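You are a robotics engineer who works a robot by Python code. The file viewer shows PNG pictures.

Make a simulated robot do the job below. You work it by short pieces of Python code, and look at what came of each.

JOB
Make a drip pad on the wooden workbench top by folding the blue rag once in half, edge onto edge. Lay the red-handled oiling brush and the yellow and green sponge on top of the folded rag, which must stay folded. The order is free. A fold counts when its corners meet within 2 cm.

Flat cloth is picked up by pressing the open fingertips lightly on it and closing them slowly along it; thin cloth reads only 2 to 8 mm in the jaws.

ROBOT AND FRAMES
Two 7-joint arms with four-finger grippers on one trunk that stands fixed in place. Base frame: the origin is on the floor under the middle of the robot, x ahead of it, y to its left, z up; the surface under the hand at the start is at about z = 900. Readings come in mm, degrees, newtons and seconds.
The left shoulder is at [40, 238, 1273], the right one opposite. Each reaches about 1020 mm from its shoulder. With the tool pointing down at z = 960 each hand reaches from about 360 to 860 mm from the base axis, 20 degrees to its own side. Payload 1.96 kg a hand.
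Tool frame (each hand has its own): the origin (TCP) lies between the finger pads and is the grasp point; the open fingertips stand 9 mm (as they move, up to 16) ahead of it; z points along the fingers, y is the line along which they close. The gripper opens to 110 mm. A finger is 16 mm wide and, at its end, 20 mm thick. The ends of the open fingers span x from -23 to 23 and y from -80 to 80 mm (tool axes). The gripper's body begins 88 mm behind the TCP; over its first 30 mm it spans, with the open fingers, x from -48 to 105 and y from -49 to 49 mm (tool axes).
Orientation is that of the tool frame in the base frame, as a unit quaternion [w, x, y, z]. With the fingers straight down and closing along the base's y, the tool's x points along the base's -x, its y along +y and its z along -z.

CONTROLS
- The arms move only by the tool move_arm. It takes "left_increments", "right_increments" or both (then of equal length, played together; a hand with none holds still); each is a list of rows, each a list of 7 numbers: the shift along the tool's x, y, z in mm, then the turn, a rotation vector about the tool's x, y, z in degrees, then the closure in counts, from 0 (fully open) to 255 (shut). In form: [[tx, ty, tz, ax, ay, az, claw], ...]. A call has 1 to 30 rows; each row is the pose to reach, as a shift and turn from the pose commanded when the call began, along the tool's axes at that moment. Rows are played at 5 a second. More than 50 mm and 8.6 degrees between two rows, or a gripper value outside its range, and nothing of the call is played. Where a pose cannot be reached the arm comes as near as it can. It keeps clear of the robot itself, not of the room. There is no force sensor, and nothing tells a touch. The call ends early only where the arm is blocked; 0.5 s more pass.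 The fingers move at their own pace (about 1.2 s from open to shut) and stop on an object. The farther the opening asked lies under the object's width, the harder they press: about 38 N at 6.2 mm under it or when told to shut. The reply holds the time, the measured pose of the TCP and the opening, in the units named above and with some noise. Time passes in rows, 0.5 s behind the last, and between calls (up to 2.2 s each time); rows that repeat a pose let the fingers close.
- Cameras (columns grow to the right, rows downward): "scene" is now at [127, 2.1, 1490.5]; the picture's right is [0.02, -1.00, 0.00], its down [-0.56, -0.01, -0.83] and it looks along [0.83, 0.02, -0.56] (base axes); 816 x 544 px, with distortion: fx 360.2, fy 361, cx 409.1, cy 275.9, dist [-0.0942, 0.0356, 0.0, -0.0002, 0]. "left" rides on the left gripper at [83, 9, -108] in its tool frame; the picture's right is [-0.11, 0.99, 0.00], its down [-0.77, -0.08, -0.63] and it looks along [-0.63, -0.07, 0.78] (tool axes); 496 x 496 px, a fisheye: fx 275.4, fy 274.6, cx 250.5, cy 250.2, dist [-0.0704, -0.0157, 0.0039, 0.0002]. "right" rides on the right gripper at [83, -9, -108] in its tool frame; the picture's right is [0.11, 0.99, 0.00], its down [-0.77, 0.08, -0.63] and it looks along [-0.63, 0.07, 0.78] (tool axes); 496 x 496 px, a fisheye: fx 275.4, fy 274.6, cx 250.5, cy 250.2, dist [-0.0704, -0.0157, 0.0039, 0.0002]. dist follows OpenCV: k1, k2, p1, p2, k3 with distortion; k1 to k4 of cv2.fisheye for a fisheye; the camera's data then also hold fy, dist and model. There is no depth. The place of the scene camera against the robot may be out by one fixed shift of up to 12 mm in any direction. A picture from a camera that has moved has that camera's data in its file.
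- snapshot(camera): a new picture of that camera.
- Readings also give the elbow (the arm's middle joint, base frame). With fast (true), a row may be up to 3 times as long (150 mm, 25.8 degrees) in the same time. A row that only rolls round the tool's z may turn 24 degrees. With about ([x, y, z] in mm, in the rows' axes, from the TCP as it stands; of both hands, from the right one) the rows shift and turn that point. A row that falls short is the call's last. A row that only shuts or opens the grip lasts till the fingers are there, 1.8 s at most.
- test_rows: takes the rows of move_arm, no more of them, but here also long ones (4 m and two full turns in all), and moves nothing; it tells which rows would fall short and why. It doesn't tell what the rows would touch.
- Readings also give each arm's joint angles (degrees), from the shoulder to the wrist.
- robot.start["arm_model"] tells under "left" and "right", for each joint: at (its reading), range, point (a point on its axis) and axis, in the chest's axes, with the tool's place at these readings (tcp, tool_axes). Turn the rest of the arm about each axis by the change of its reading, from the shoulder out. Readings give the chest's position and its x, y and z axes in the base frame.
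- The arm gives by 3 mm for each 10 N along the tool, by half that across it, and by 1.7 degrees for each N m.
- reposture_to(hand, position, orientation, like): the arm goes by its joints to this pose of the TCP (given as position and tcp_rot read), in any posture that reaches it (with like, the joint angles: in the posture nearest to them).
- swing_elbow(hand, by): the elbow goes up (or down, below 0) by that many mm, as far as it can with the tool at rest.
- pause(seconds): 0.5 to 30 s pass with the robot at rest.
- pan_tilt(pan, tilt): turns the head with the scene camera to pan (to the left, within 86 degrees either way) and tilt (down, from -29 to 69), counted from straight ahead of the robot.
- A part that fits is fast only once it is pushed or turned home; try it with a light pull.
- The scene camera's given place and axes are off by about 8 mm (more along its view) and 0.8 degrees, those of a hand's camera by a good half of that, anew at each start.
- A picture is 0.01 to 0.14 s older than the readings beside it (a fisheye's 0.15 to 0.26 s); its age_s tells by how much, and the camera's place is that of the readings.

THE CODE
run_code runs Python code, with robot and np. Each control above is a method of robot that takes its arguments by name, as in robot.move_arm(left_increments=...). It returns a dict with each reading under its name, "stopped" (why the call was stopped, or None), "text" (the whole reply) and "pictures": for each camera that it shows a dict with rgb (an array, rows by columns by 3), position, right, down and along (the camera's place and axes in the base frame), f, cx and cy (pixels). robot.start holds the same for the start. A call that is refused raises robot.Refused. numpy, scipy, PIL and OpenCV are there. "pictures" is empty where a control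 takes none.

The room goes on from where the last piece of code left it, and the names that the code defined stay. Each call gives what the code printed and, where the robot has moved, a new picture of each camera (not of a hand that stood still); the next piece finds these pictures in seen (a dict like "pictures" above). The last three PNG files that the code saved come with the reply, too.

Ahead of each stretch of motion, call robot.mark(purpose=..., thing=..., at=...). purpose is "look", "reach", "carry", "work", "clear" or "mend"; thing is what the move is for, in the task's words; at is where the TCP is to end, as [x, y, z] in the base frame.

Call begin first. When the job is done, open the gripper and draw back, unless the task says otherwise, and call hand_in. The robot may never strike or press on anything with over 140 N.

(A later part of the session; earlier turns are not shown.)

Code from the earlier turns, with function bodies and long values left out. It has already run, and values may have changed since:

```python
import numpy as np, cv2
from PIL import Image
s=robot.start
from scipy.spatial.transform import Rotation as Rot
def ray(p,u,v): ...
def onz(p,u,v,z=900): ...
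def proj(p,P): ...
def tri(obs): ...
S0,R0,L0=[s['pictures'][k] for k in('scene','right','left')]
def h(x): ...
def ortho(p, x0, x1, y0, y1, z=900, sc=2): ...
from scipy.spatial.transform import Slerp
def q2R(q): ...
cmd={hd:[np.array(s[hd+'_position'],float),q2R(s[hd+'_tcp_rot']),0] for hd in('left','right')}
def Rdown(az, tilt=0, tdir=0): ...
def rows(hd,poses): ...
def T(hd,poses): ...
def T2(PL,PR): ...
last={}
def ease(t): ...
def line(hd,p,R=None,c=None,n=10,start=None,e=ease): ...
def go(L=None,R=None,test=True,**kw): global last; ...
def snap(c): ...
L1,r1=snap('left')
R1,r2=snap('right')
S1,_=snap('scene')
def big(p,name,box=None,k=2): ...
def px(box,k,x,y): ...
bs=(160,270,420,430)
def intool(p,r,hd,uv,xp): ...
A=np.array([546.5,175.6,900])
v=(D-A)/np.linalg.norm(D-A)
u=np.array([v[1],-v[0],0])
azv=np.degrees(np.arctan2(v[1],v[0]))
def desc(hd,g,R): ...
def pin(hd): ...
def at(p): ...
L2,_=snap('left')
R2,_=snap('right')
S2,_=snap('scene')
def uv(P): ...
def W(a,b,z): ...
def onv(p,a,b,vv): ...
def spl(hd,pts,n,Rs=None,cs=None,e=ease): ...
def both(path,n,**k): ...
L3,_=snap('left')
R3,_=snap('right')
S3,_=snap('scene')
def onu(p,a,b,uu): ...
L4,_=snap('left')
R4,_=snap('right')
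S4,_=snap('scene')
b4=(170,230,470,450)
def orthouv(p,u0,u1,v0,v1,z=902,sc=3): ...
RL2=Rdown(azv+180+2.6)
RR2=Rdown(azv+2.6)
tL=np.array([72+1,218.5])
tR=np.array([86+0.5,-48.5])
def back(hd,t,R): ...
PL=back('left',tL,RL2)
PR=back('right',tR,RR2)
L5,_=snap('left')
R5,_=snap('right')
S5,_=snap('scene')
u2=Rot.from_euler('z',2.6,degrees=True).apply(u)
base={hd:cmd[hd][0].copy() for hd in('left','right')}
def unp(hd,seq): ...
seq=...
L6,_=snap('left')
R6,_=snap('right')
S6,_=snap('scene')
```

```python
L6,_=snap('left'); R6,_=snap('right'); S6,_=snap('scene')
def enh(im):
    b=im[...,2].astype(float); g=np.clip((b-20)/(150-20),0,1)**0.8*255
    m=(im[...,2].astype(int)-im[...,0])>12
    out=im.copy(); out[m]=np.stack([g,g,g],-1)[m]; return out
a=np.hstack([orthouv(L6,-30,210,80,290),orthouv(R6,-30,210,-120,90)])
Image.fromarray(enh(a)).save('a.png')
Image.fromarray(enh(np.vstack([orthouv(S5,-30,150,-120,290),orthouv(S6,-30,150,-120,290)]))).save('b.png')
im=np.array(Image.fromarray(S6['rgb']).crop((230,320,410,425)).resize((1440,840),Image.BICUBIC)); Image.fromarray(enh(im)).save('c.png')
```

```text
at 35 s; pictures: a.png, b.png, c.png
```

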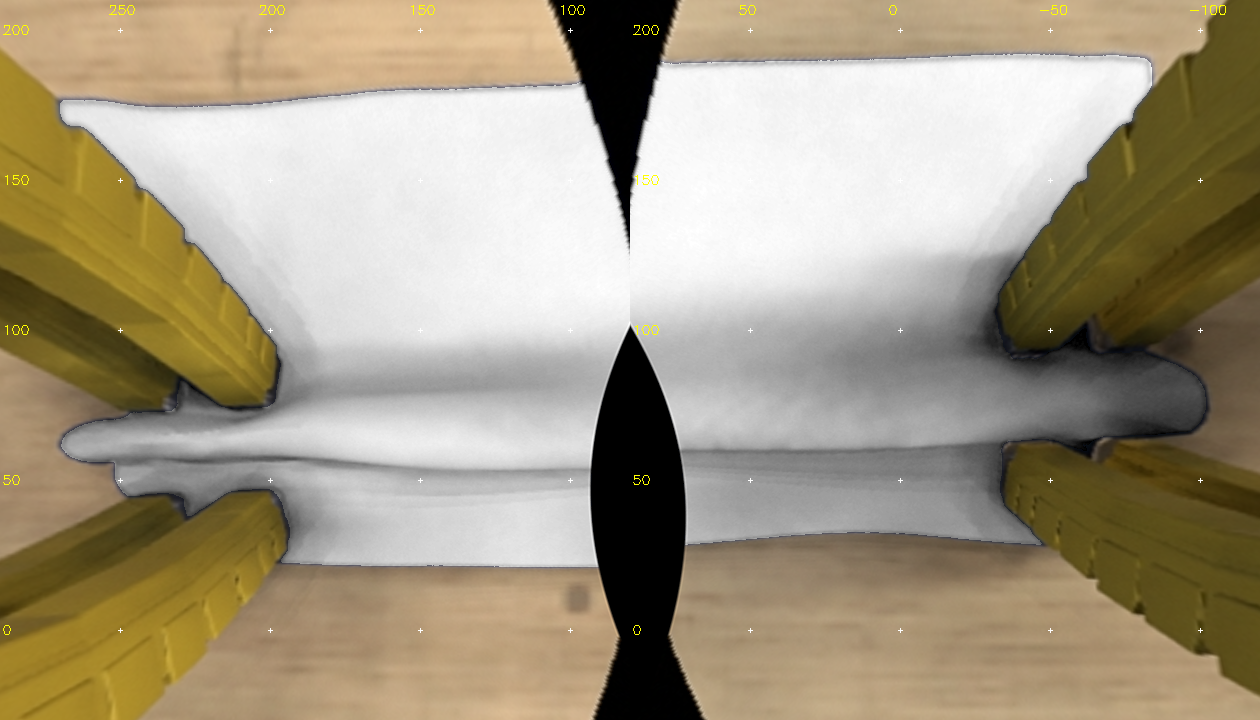

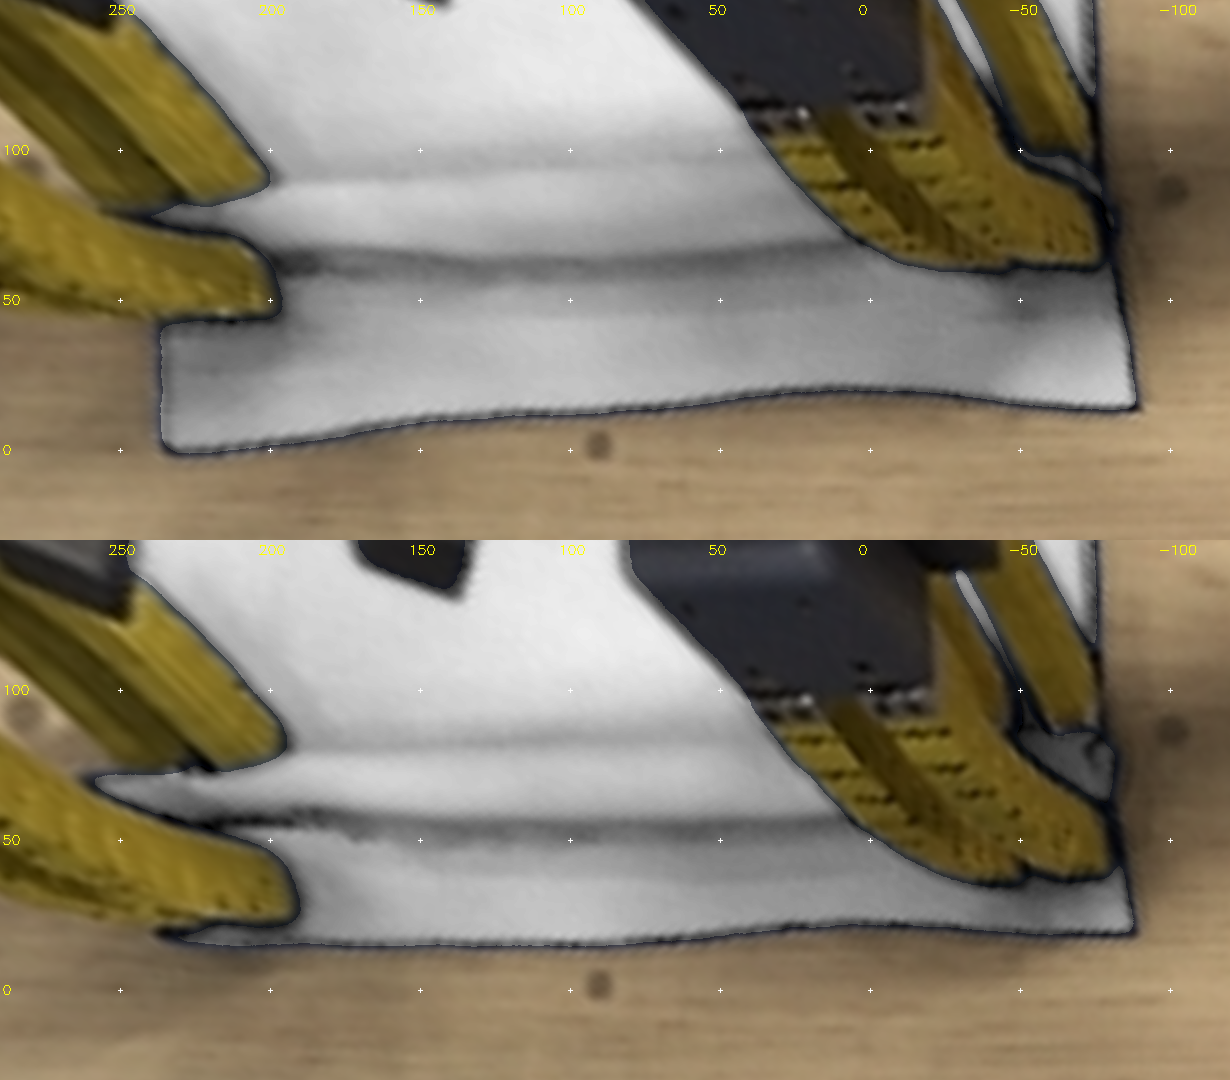

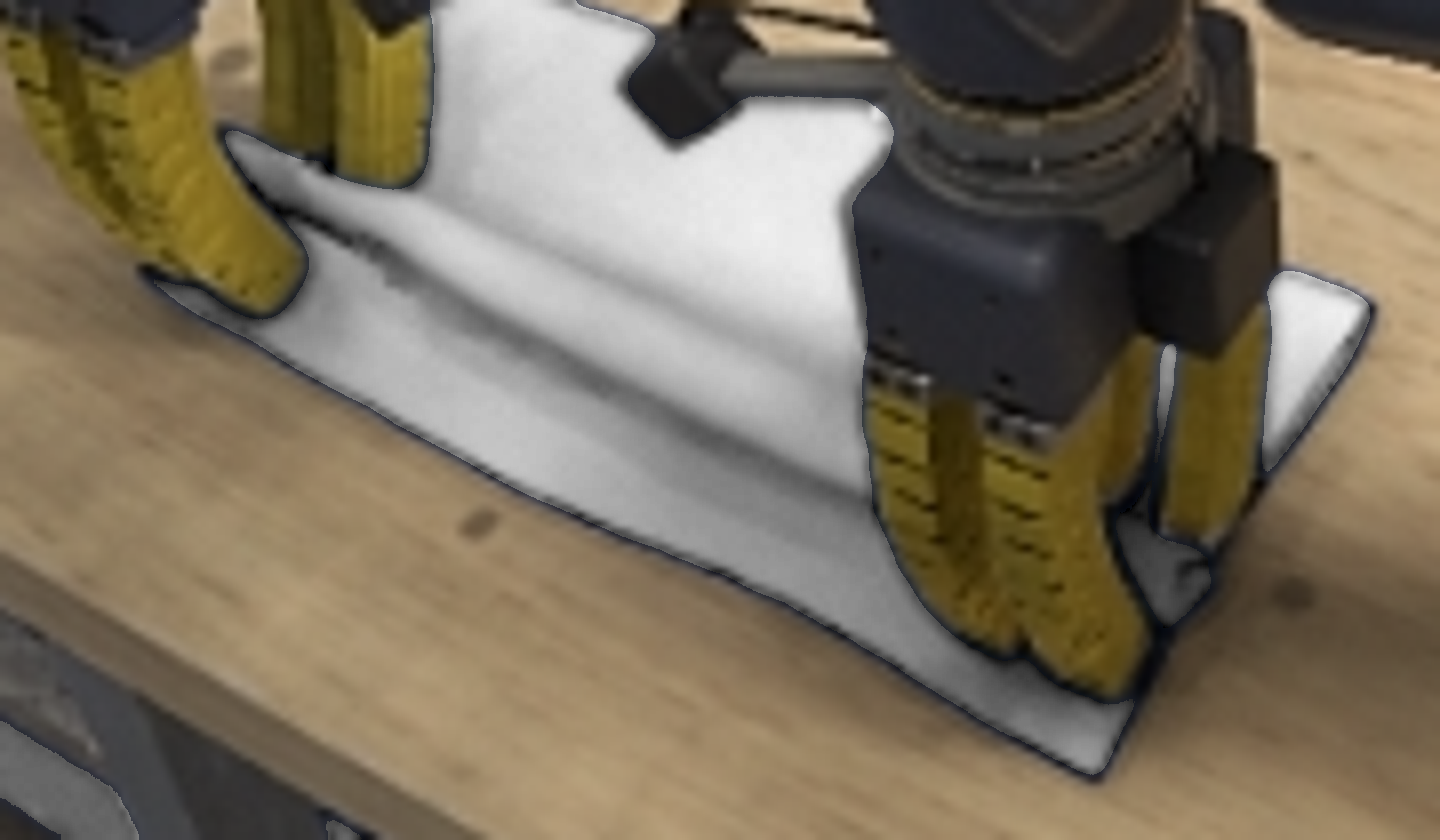

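```python
seq=[(12,919.3,130),(17,919.3,130),(22,919.3,130),(25,919.4,130),(26,919.4,130)]
robot.mark(purpose='work',thing='blue rag',at=at(unp('left',seq)[-1][0]))
r=go(unp('left',seq),unp('right',seq))
L7,_=snap('left'); R7,_=snap('right'); S7,_=snap('scene')
big(S7,'c.png',(200,270,440,450),5); big(L7,'a.png',(130,60,390,320),4); big(R7,'b.png',(130,60,390,320),4)
print(uv(last['left_position']),uv(last['right_position']))
```

```text
left cmd [690.  345.4 919.4] meas [689.6 346.7 921.5] d [-0.4  1.3  2.1] rot [ 0.1 -0.5  0.1] w 54.8 j [76.8, 41.3, -85.6, 74.5, -129.4, 99.6, -112.5]
right cmd [576.6 103.3 919.4] meas [576.8 102.9 920.3] d [ 0.2 -0.4  0.9] rot [-0.1 -0.5 -0.1] w 54.8 j [74.0, 2.5, -85.7, 80.3, -142.7, 110.6, -23.2]
stopped None t 36.5
[ 46.1 218.2 921.5] [ 60.9 -50.  920.3]
at 37 s; pictures: scene, right, left, c.png, a.png, b.png
```

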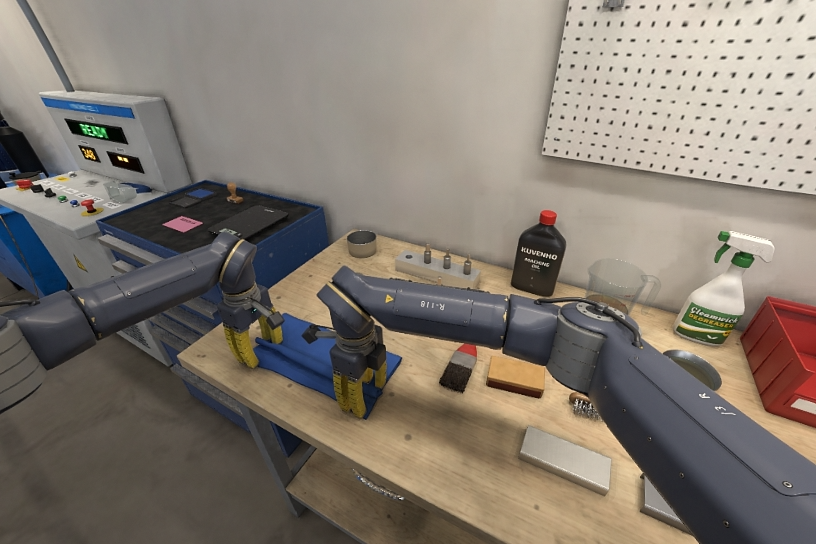

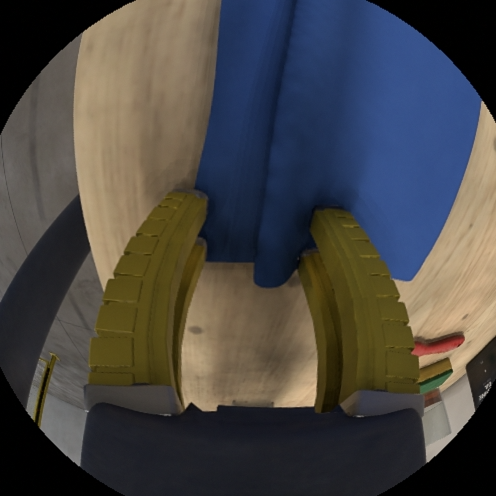

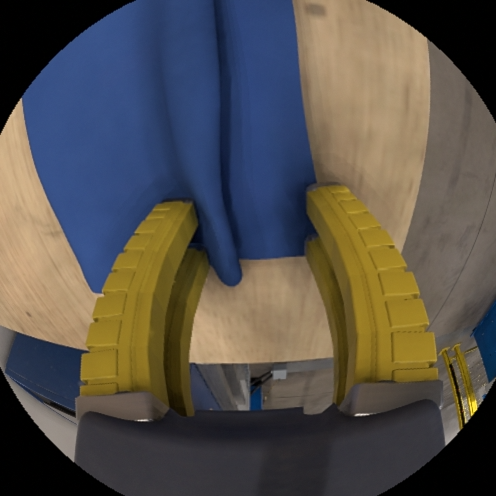

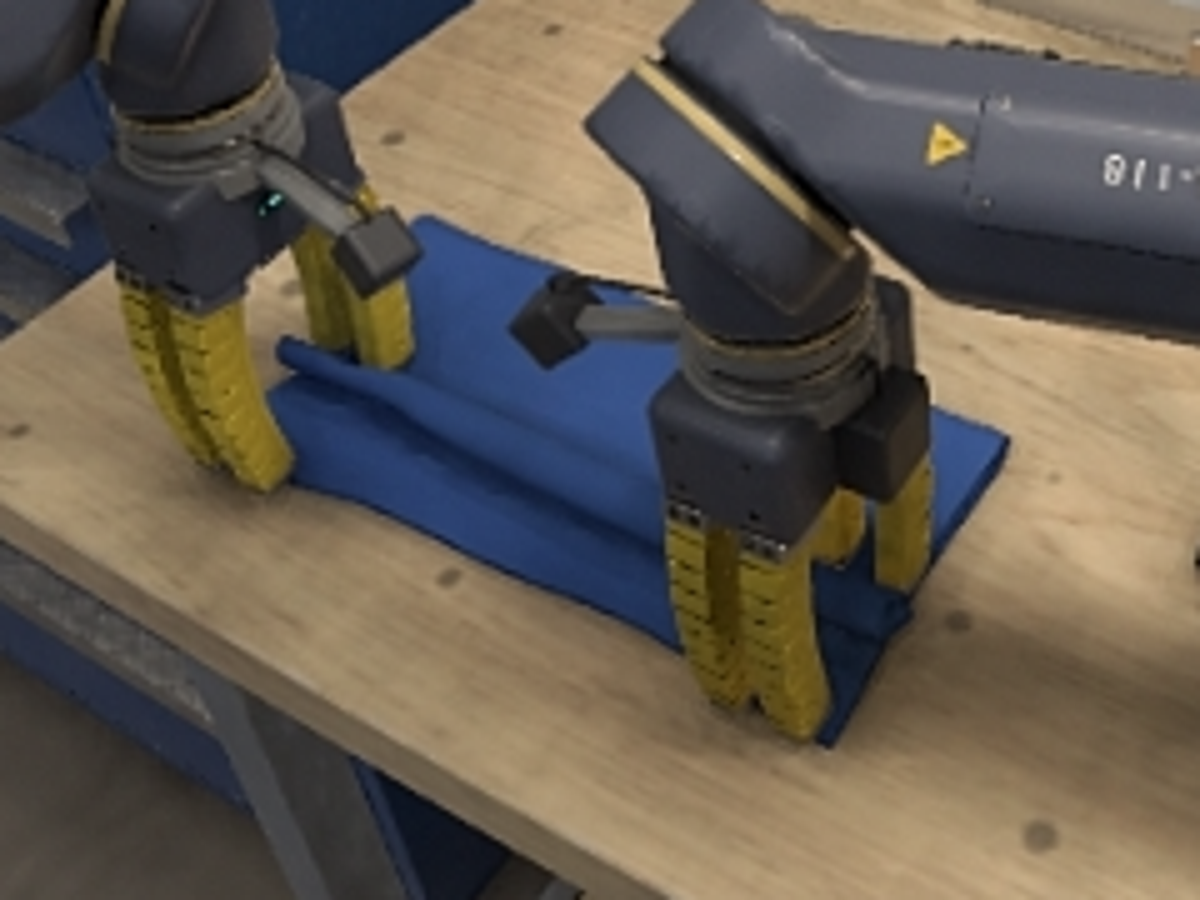

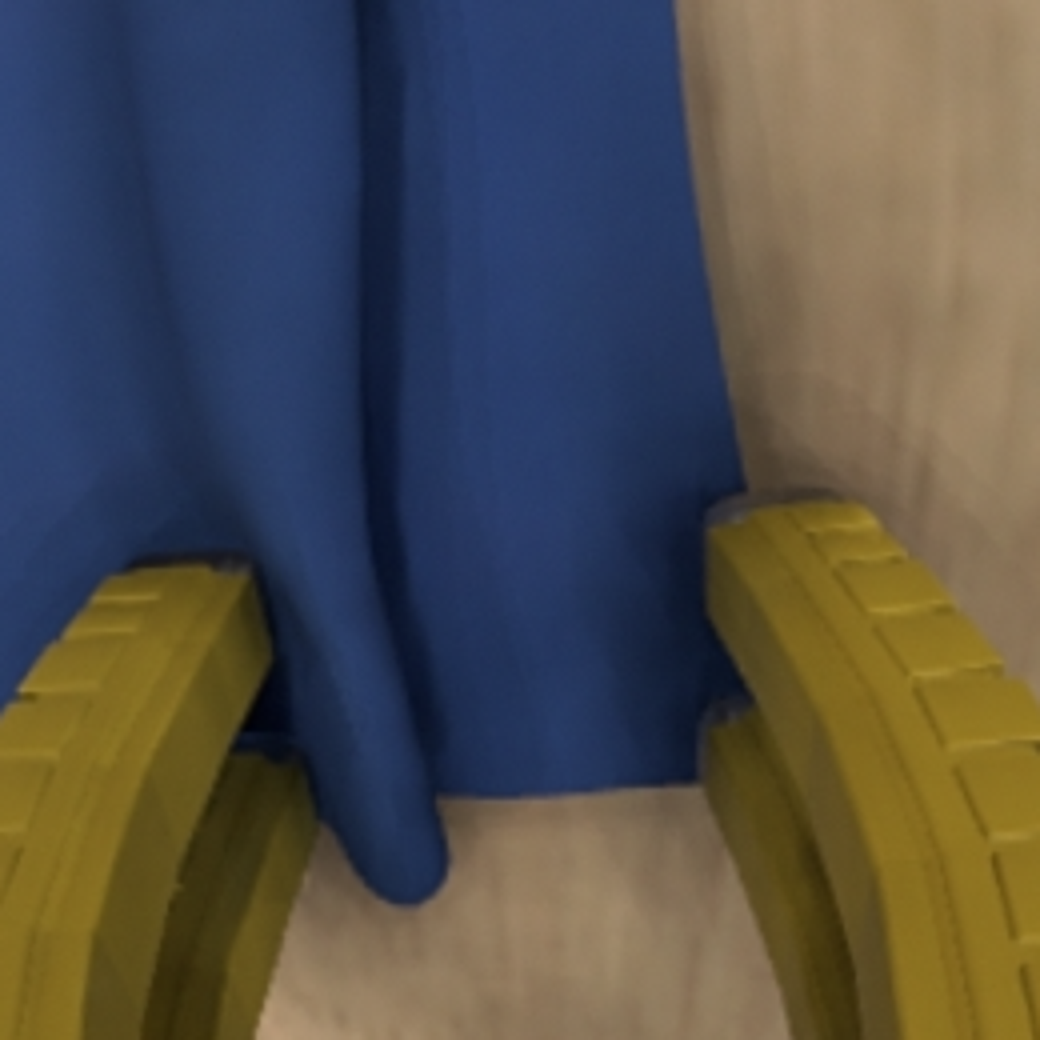

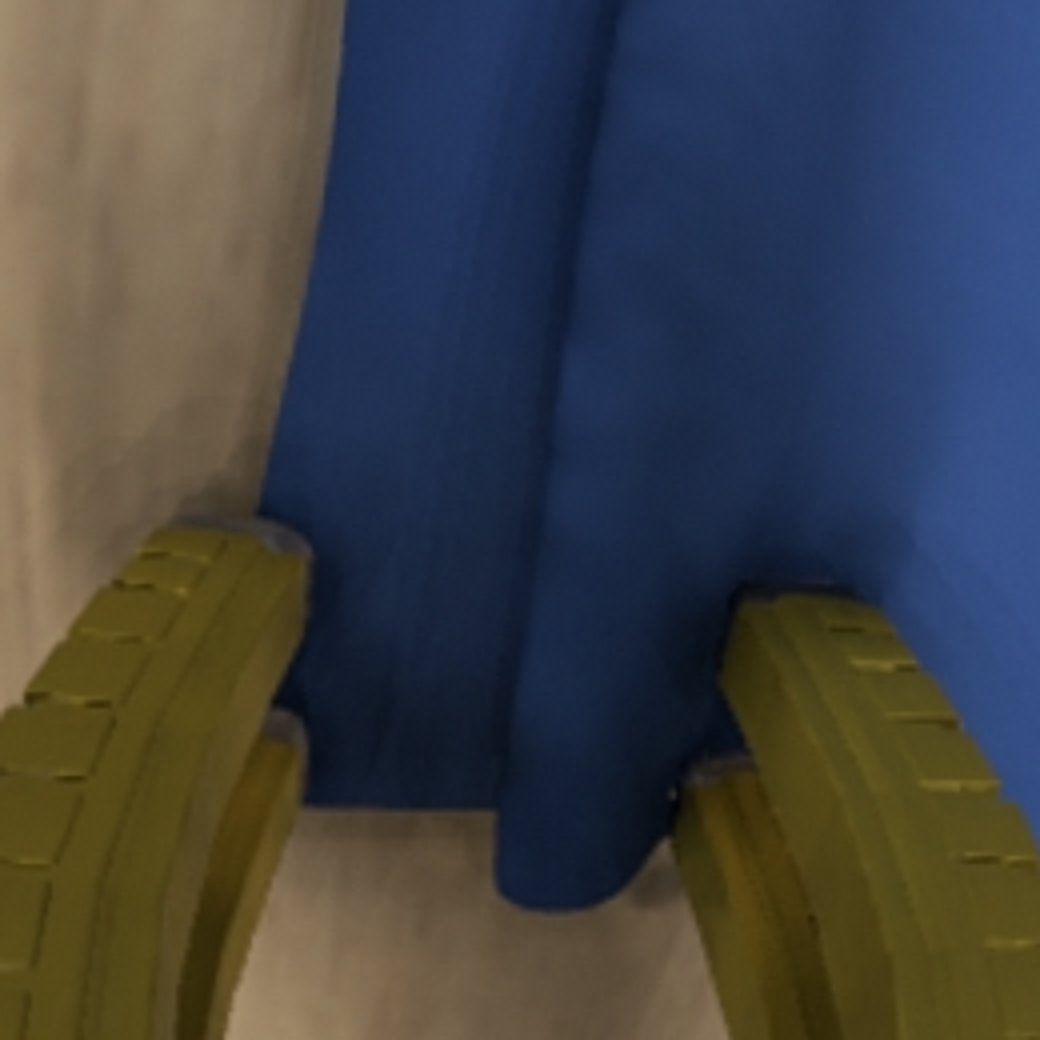

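```python
def avg(c,n=6):
    ps=[snap(c)[0] for _ in range(n)]; p=dict(ps[-1]); p['rgb']=np.mean([q['rgb'] for q in ps],0).round().astype(np.uint8); return p
L7=avg('left',3);R7=avg('right',3);S7=avg('scene',3)
def enh2(im,lo=15,hi=140):
    return (np.clip((im.astype(float)-0)/hi,0,1)**0.75*255).astype(np.uint8)
a=np.hstack([orthouv(L7,-30,210,80,290),orthouv(R7,-30,210,-120,90)])
Image.fromarray(enh(a)).save('a.png')
i1=np.array(Image.fromarray(S7['rgb']).crop((355,370,400,425)).resize((720,880),Image.BICUBIC))
i2=np.array(Image.fromarray(S7['rgb']).crop((245,322,290,377)).resize((720,880),Image.BICUBIC))
Image.fromarray(enh2(np.hstack([i2,i1]))).save('b.png')
i1=np.array(Image.fromarray(L7['rgb']).crop((180,130,300,300)).resize((720,1020),Image.BICUBIC))
i2=np.array(Image.fromarray(R7['rgb']).crop((210,130,330,300)).resize((720,1020),Image.BICUBIC))
Image.fromarray(enh2(np.hstack([i1,i2]),hi=120)).save('c.png')
```

```text
at 37 s; pictures: a.png, b.png, c.png
```

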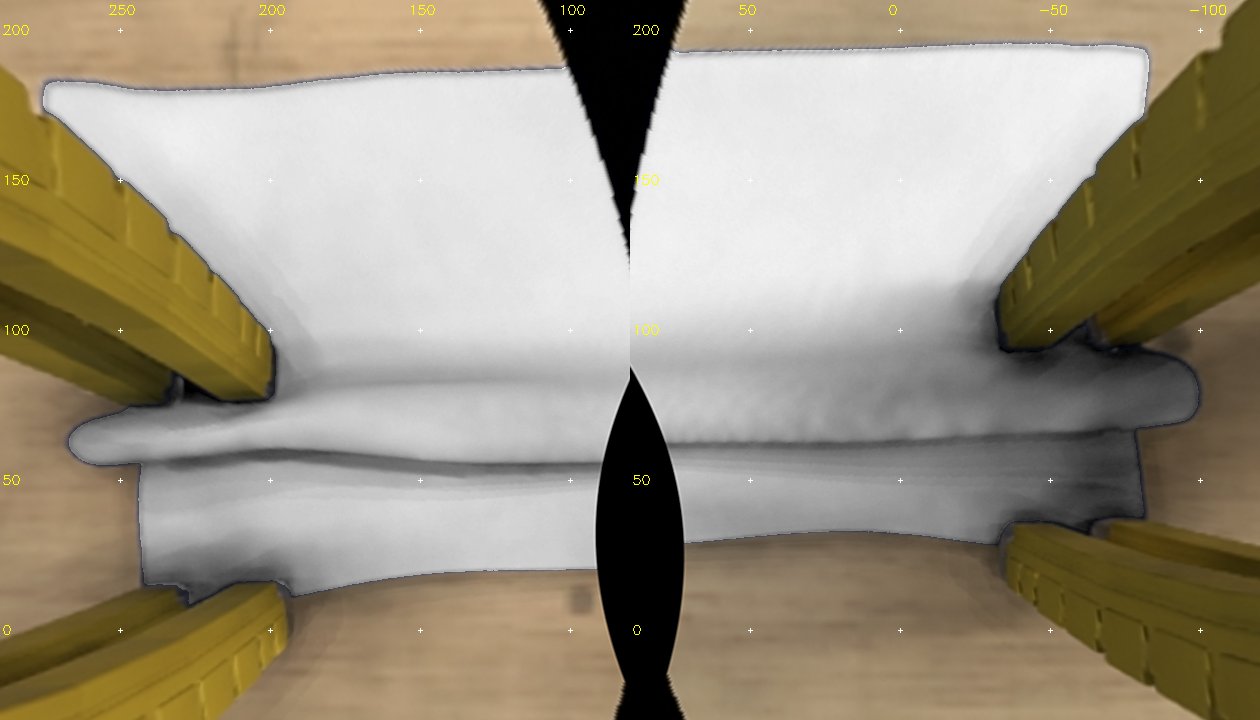

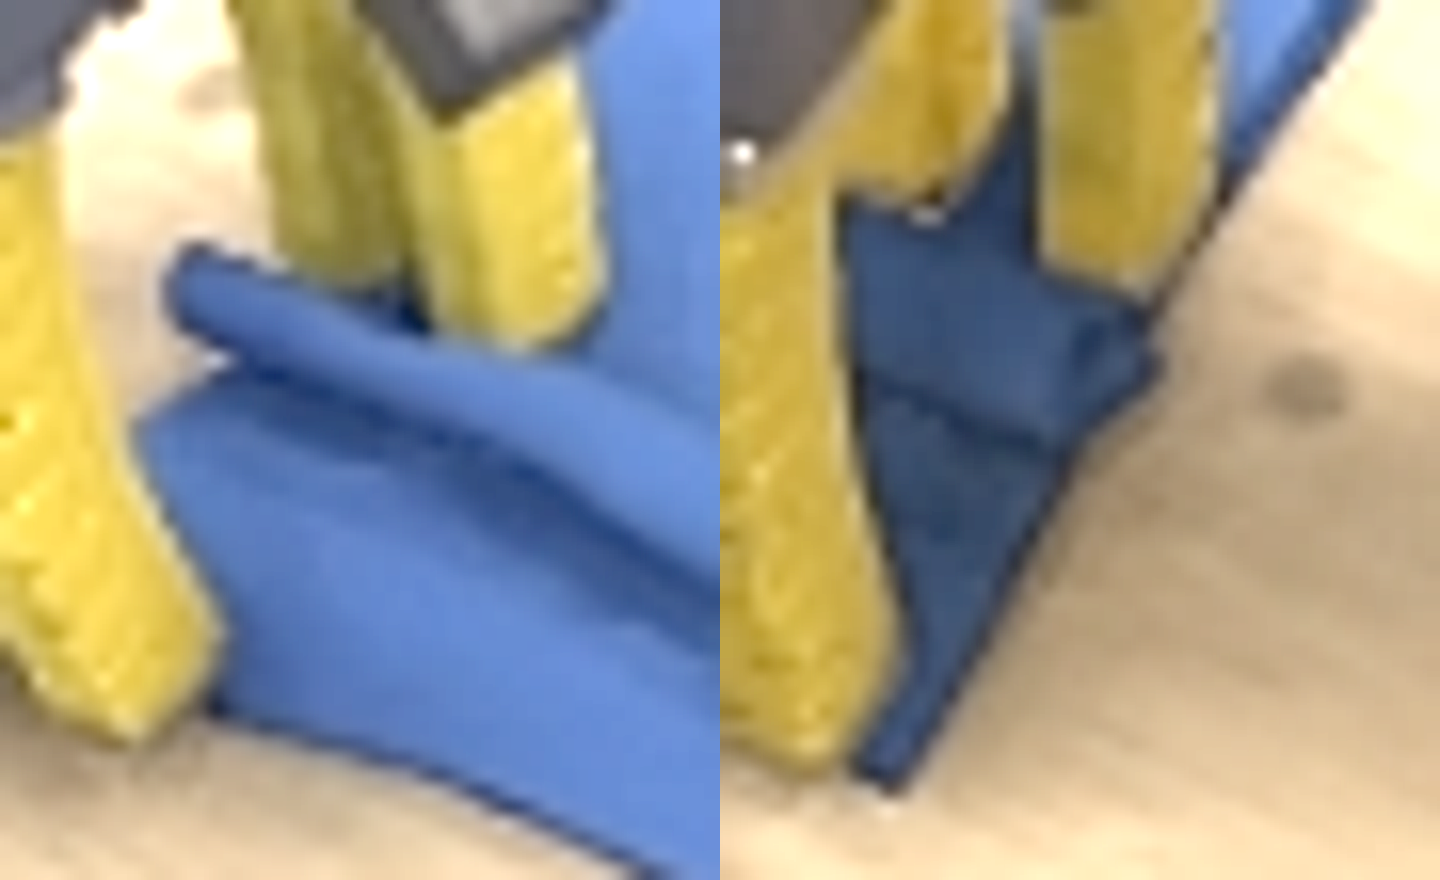

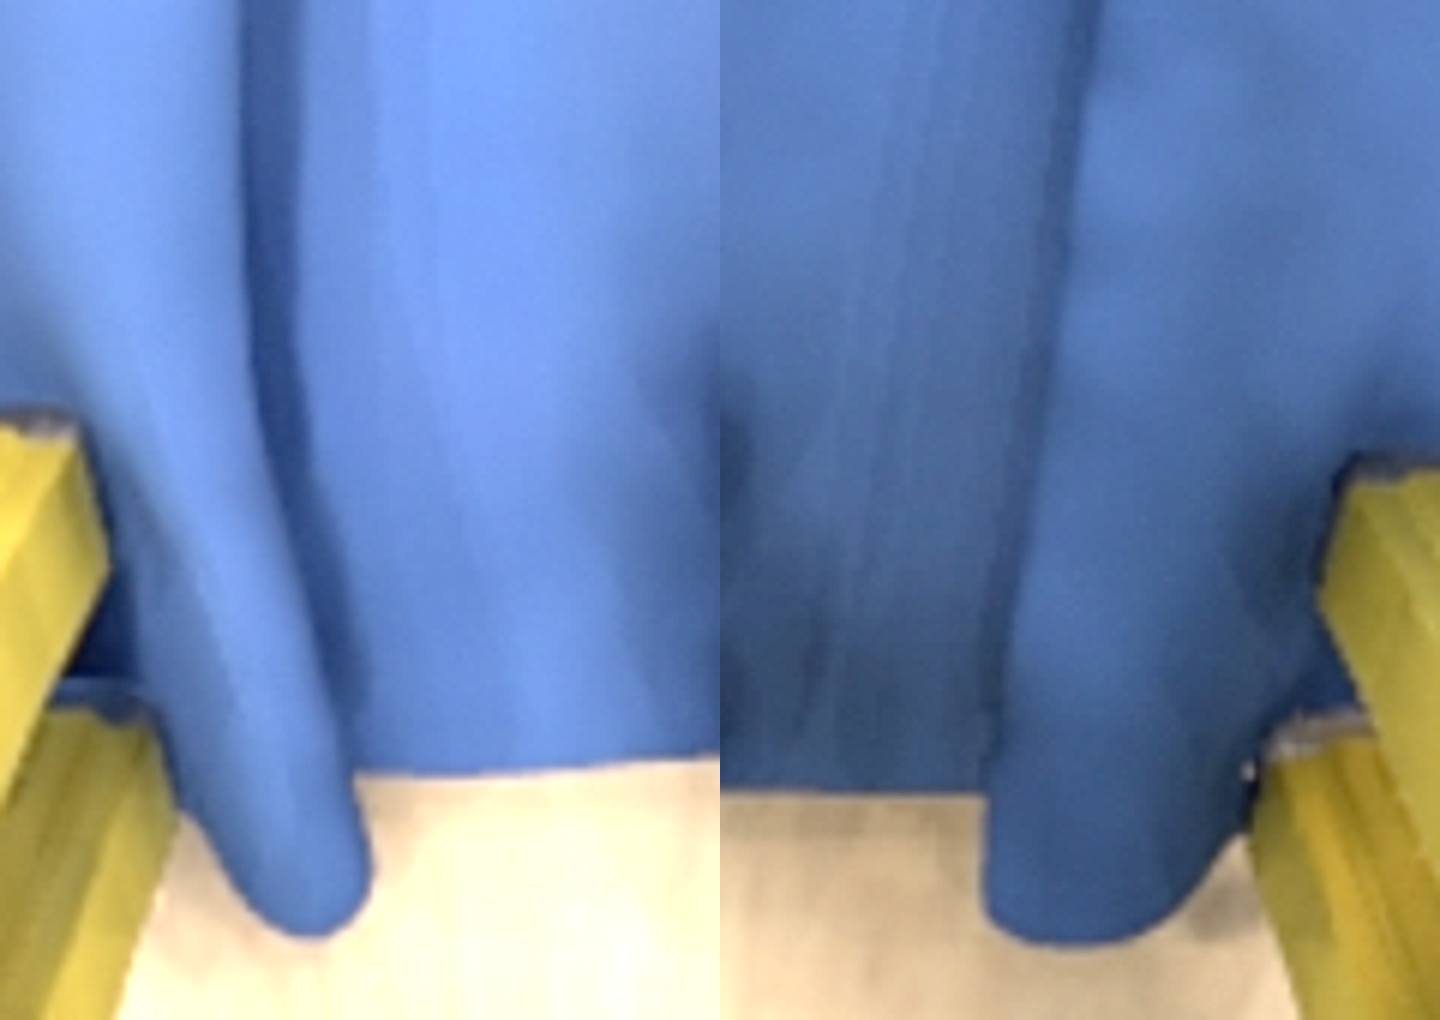

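```python
from scipy.optimize import least_squares
from scipy import ndimage as ndi
knots={'k1':(28,-160),'k2':(93,-95),'k3':(48,-58),'k5':(12,97),'k6':(98,284),'k7':(222,55),'k8':(335,200),'k9':(225,395)}
# find more knots on a scene view
Image.fromarray(orthouv(S3,-70,480,-420,400,z=900,sc=1.7)).save('a.png')
Image.fromarray(orthouv(L3,-70,480,-420,400,z=900,sc=1.7)).save('b.png')
Image.fromarray(orthouv(R3,-70,480,-420,400,z=900,sc=1.7)).save('c.png')
```

```text
at 37 s; pictures: a.png, b.png, c.png
```

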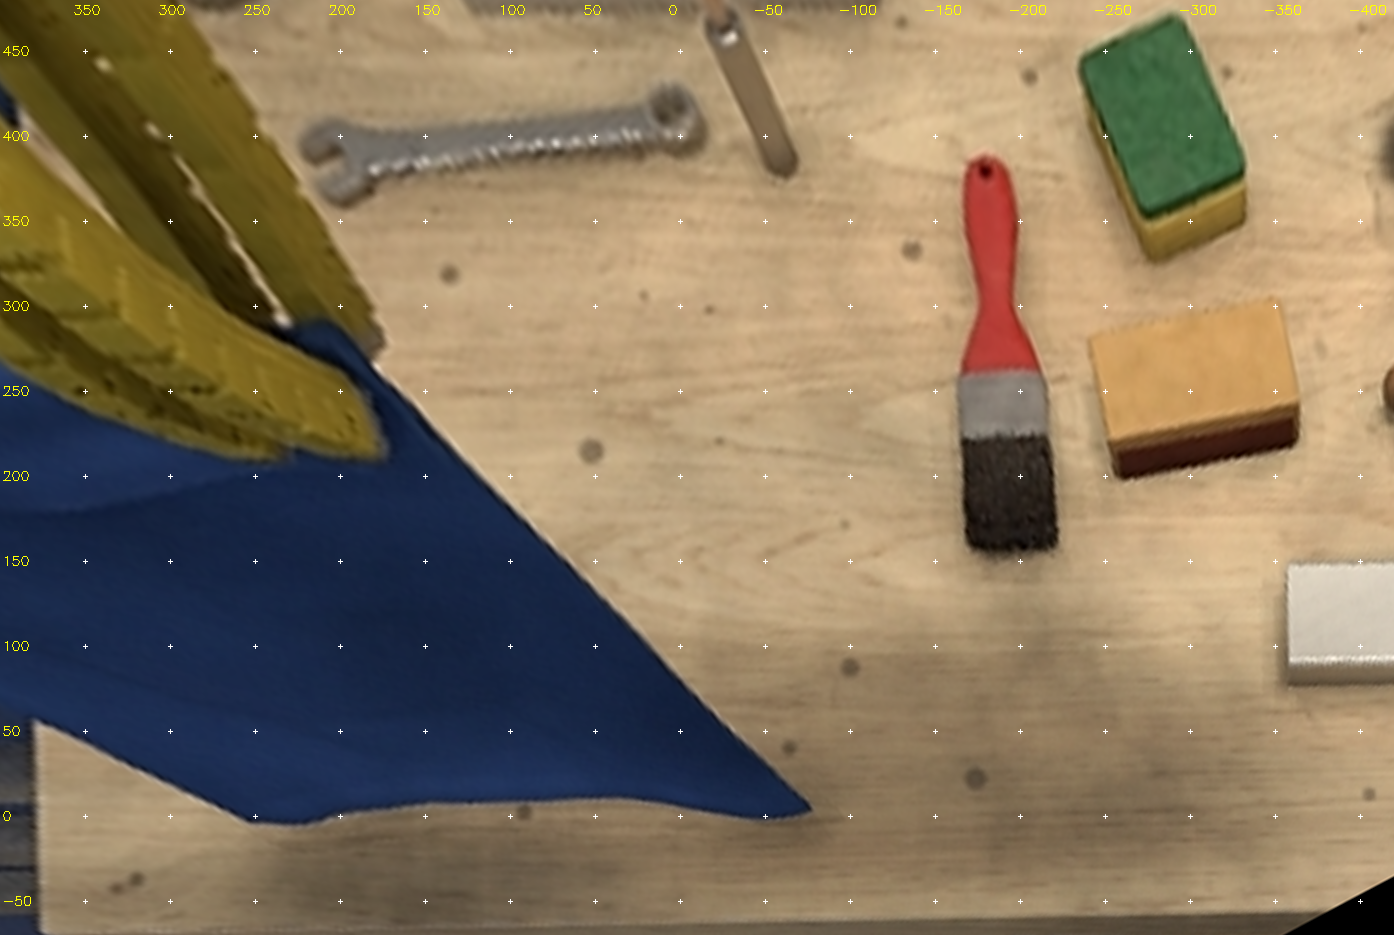

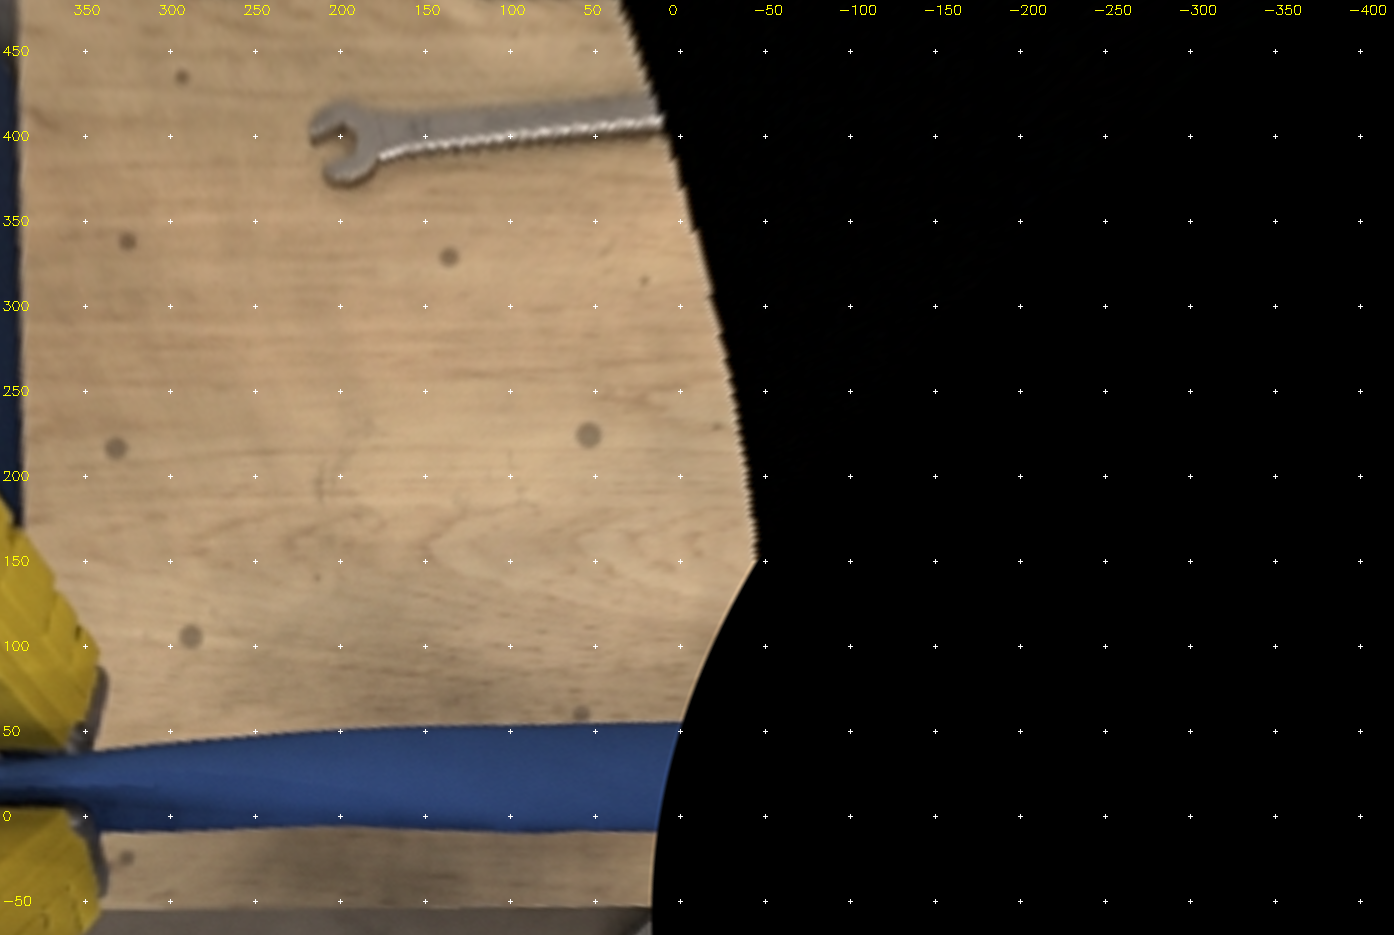

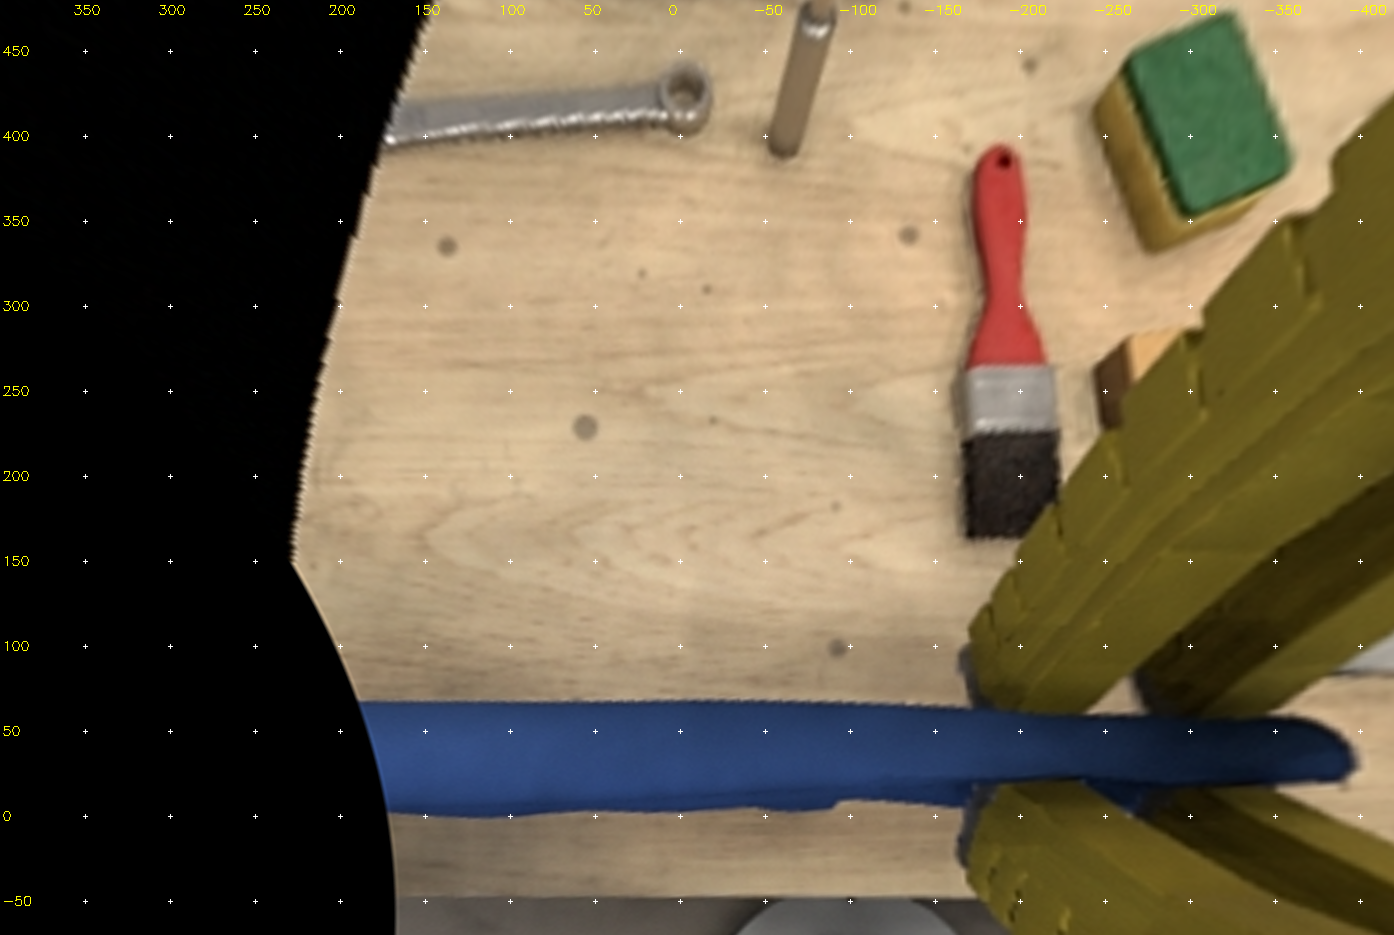

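```python
knots={'k1':(30,-168),'k2':(96,-95),'k3':(49,-59),'k5':(12,96),'k6':(102,286),'k7':(224,54),'k8':(329,136),'k9':(216,331),'k10':(338,325),'k11':(339,-135),'k12':(440,-205),'k13':(435,293),'k4':(20,-402)}
pics={'S':[S0,S1,S2,S3,S4,S7],'L':[L0,L1,L2,L3,L4,L5,L7],'R':[R0,R1,R2,R3,R4,R5,R7]}
bias={'S':(-9,-4),'L':(0,0),'R':(3,0)}
obs=[];tiles=[]
for cn,ps in pics.items():
    for pi,p in enumerate(ps):
        for kn,(a,b) in knots.items():
            a+=bias[cn][0]; b+=bias[cn][1]
            g=np.arange(-18,18.01,0.5); U,V=np.meshgrid(a+g,b+g,indexing='ij')
            P=A+U.ravel()[:,None]*u+V.ravel()[:,None]*v; q=proj(p,P).astype(np.float32)
            H_,W_=p['rgb'].shape[:2]
            if q.min()<2 or q[:,0].max()>W_-3 or q[:,1].max()>H_-3 or ((P-p['position'])@p['along']).min()<0: continue
            pt=cv2.remap(p['rgb'],q[:,0].reshape(U.shape),q[:,1].reshape(U.shape),cv2.INTER_CUBIC).astype(float)
            R_,G_,B_=pt[...,0],pt[...,1],pt[...,2]
            wood=(R_>B_+12)&(B_>0.5*R_)&(R_>60)
            gr=np.log(pt.sum(-1)+1); d=ndi.gaussian_filter(gr,14)-ndi.gaussian_filter(gr,5)
            d2=d.copy(); d2[:16]=d2[-16:]=-1; d2[:,:16]=d2[:,-16:]=-1
            i,j=np.unravel_index(d2.argmax(),d.shape)
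            if d[i,j]<0.07 or min(i,j)<=16 or max(i,j)>=56 or wood[i-16:i+17,j-16:j+17].mean()<0.97: continue
            w=np.clip(d-0.5*d[i,j],0,None)*((np.arange(73)[:,None]-i)**2+(np.arange(73)[None]-j)**2<150)
            ci,cj=ndi.center_of_mass(w); X=A+(a-18+ci/2)*u+(b-18+cj/2)*v
            obs.append((cn,pi,kn,proj(p,X)[0])); tiles.append(pt.astype(np.uint8))
print(len(obs))
def corr(p,x):
    M=np.stack([p['right'],p['down'],p['along']],1); q=dict(p)
    q['position']=p['position']+M@x[:3]; M2=M@Rot.from_rotvec(np.radians(x[3:6])).as_matrix()
    q['right'],q['down'],q['along']=M2.T; return q
kl=sorted({o[2] for o in obs}); ci_={'S':0,'L':6,'R':12}
hp=[(c,i) for c in 'LR' for i in range(7)]
def cam(x,cn,pi):
    p=corr(pics[cn][pi],x[ci_[cn]:ci_[cn]+6])
    if cn!='S':
        k=19+2*len(kl)+6*hp.index((cn,pi)); p=corr(p,x[k:k+6])
    return p
def res(x):
    r_=[]
    for cn,pi,kn,q in obs:
        k=19+2*kl.index(kn); r_+=list((proj(cam(x,cn,pi),W(x[k],x[k+1],x[18]))[0]-q)/0.4)
    r_+=list(x[:3]/8)+list(x[3:6]/0.6)+list(x[6:9]/3)+list(x[9:12]/0.35)+list(x[12:15]/3)+list(x[15:18]/0.35)+[(x[18]-900)/1.0]
    r_+=list((x[19+2*len(kl):].reshape(-1,6)/np.array([.6,.6,.6,.15,.15,.15])).ravel())
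    return np.array(r_)
x0=np.r_[np.zeros(18),900,np.array([knots[k] for k in kl]).ravel(),np.zeros(6*14)]
sol=least_squares(res,x0,loss='soft_l1'); x=sol.x
with np.printoptions(precision=2): print(x[:18].reshape(3,6),x[18])
print({k:x[19+2*i:21+2*i] for i,k in enumerate(kl)})
e=res(x)[:2*len(obs)].reshape(-1,2)*0.4; print('rms',np.sqrt((e**2).mean()),[(o[:3],a) for o,a in zip(obs,e) if np.abs(a).max()>1])
print([(c,sum(o[0]==c for o in obs)) for c in 'SLR'])
XC={'scene':x[:6].copy(),'left':x[6:12].copy(),'right':x[12:18].copy()}
cS,cL,cR=corr(S7,XC['scene']),corr(L7,XC['left']),corr(R7,XC['right'])
for nm,o in(('Rtop',[(cS,379.4,388.8),(cR,270.3,287.3)]),('Ltop',[(cS,256.7,336.8),(cL,232,285.7)]),('Rfold',[(cS,*px((200,270),5,1008,437)),(cR,412,278)]),('Lfold',[(cS,*px((200,270),5,420,216)),(cL,90,289)])):
    X,e_=tri(o); print(nm,uv(X),e_)
a=np.hstack([orthouv(cL,-30,210,80,290,z=904),orthouv(cR,-30,210,-120,90,z=904)])
Image.fromarray(enh(a)).save('a.png'); Image.fromarray(enh(orthouv(cS,-30,210,-120,300,z=904))).save('b.png')
```

```text
91
[[-5.14 -7.47  8.67 -0.22  0.39  0.5 ]
 [-0.47  1.35  2.1  -0.09  0.12  0.16]
 [-2.11 -1.97 -3.19 -0.36 -0.16 -0.76]] 899.9903956770089
{'k1': array([  28.8, -166.4]), 'k10': array([336.1, 327.5]), 'k11': array([ 337.7, -132.7]), 'k12': array([ 438.2, -203.3]), 'k13': array([431.4, 295.6]), 'k2': array([ 94.3, -93.4]), 'k3': array([ 47.3, -57.2]), 'k4': array([  16.5, -397.9]), 'k5': array([11.5, 99.7]), 'k6': array([105.1, 290.7]), 'k7': array([223. ,  56.9]), 'k8': array([326.8, 138.8]), 'k9': array([214.9, 334.7])}
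rms 0.10224493482241342 []
[('S', 43), ('L', 20), ('R', 28)]
Rtop [ 75.8 -77.4 924.1] [2.210094182223654, 2.210094182223465]
Ltop [ 56.7 231.9 936.3] [0.7509387517158134, 0.7509387517158553]
Rfold [179.9 -67.9 911.7] [0.30927205713613637, 0.30927205713615946]
Lfold [149.2 240.  932.7] [0.38688038975374966, 0.38688038975354755]
at 37 s; pictures: a.png, b.png
```

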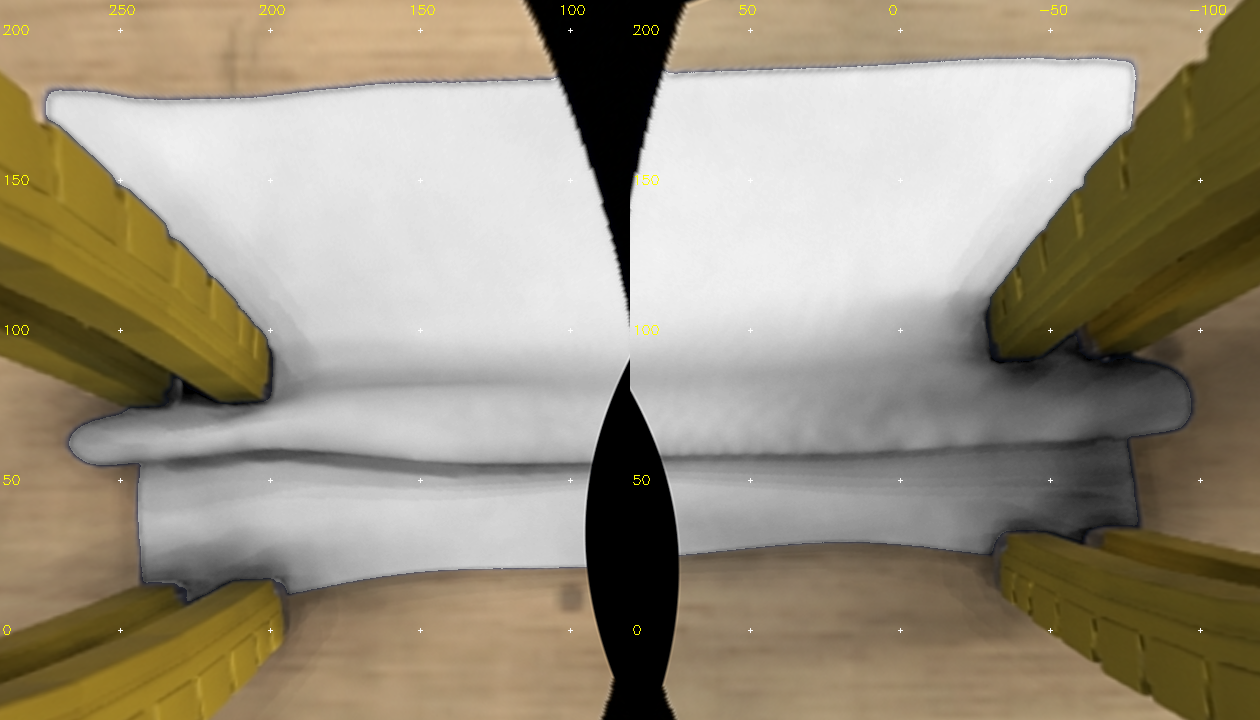

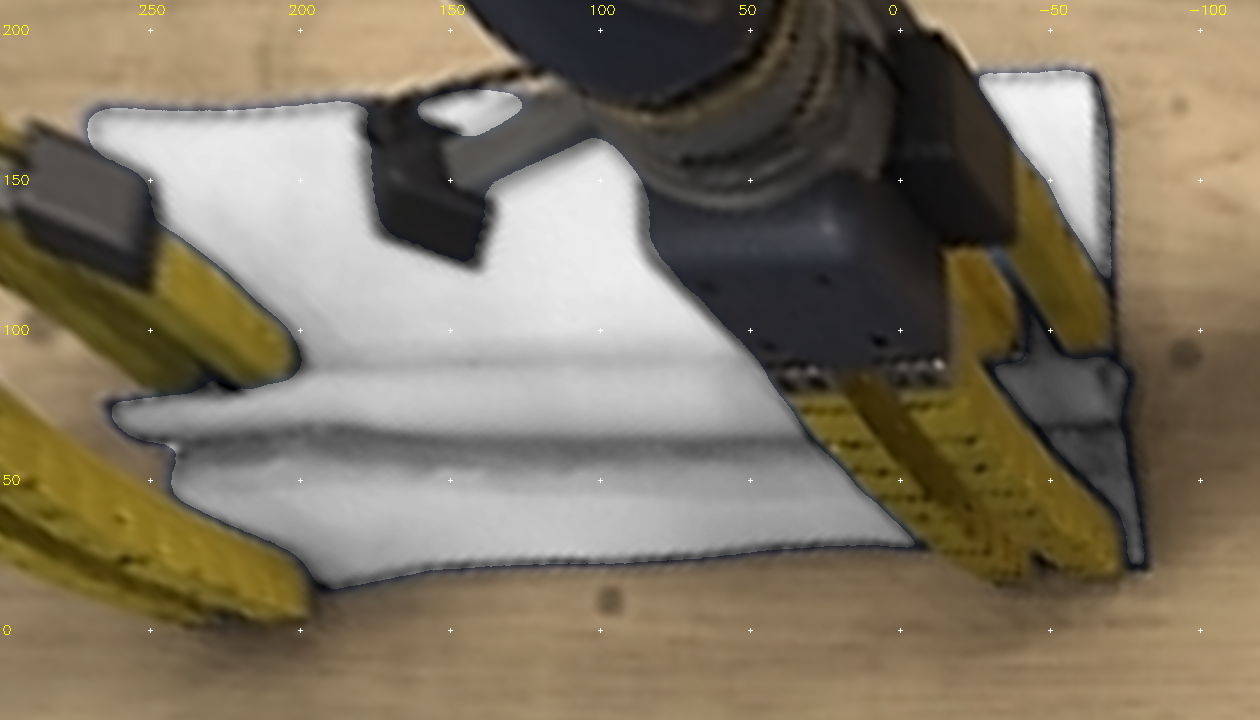

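```python
def tipview(p,hd,name):
    # rectify the camera-side finger face (tool x=23) into tool y,z
    q=corr(p,XC[hd]); M=np.stack([p['right'],p['down'],p['along']],1)
    sg=1 if hd=='left' else -1
    # nominal camera axes in tool frame, from the start readings
    p0=s['pictures'][hd]; Rt0=q2R(s[hd+'_tcp_rot']); M0=np.stack([p0['right'],p0['down'],p0['along']],1)
    Mc=Rt0.inv().as_matrix()@M0; tc=Rt0.inv().apply(p0['position']-np.array(s[hd+'_position']))
    Rt=M@Mc.T; tp=p['position']-Rt@tc
    ys=np.arange(-85,85,1/6); zs=np.arange(-12,26,1/6); Zz,Y=np.meshgrid(zs,ys,indexing='ij')
    P=np.stack([np.full(Y.size,23.),Y.ravel(),Zz.ravel()],1)@Rt.T+tp
    qq=proj(q,P).astype(np.float32); im=np.ascontiguousarray(cv2.remap(p['rgb'],qq[:,0].reshape(Y.shape),qq[:,1].reshape(Y.shape),cv2.INTER_CUBIC))
    im=enh2(im,hi=200)
    for z in(0,10,20):
        for y in range(-80,81,10): cv2.drawMarker(im,(int((y+85)*6),int((z+12)*6)),(255,255,255) if y else (255,0,0),0,5,1)
    cv2.putText(im,name,(5,15),0,0.5,(255,0,0),1); return im
Image.fromarray(np.vstack([tipview(p,'left',n) for p,n in((L2,'8'),(L6,'26.5'),(L7,'55'),(L0,'110'))])).save('a.png')
Image.fromarray(np.vstack([tipview(p,'right',n) for p,n in((R2,'8'),(R6,'28'),(R7,'55'),(R0,'110'))])).save('b.png')
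```

```text
at 37 s; pictures: a.png, b.png
```

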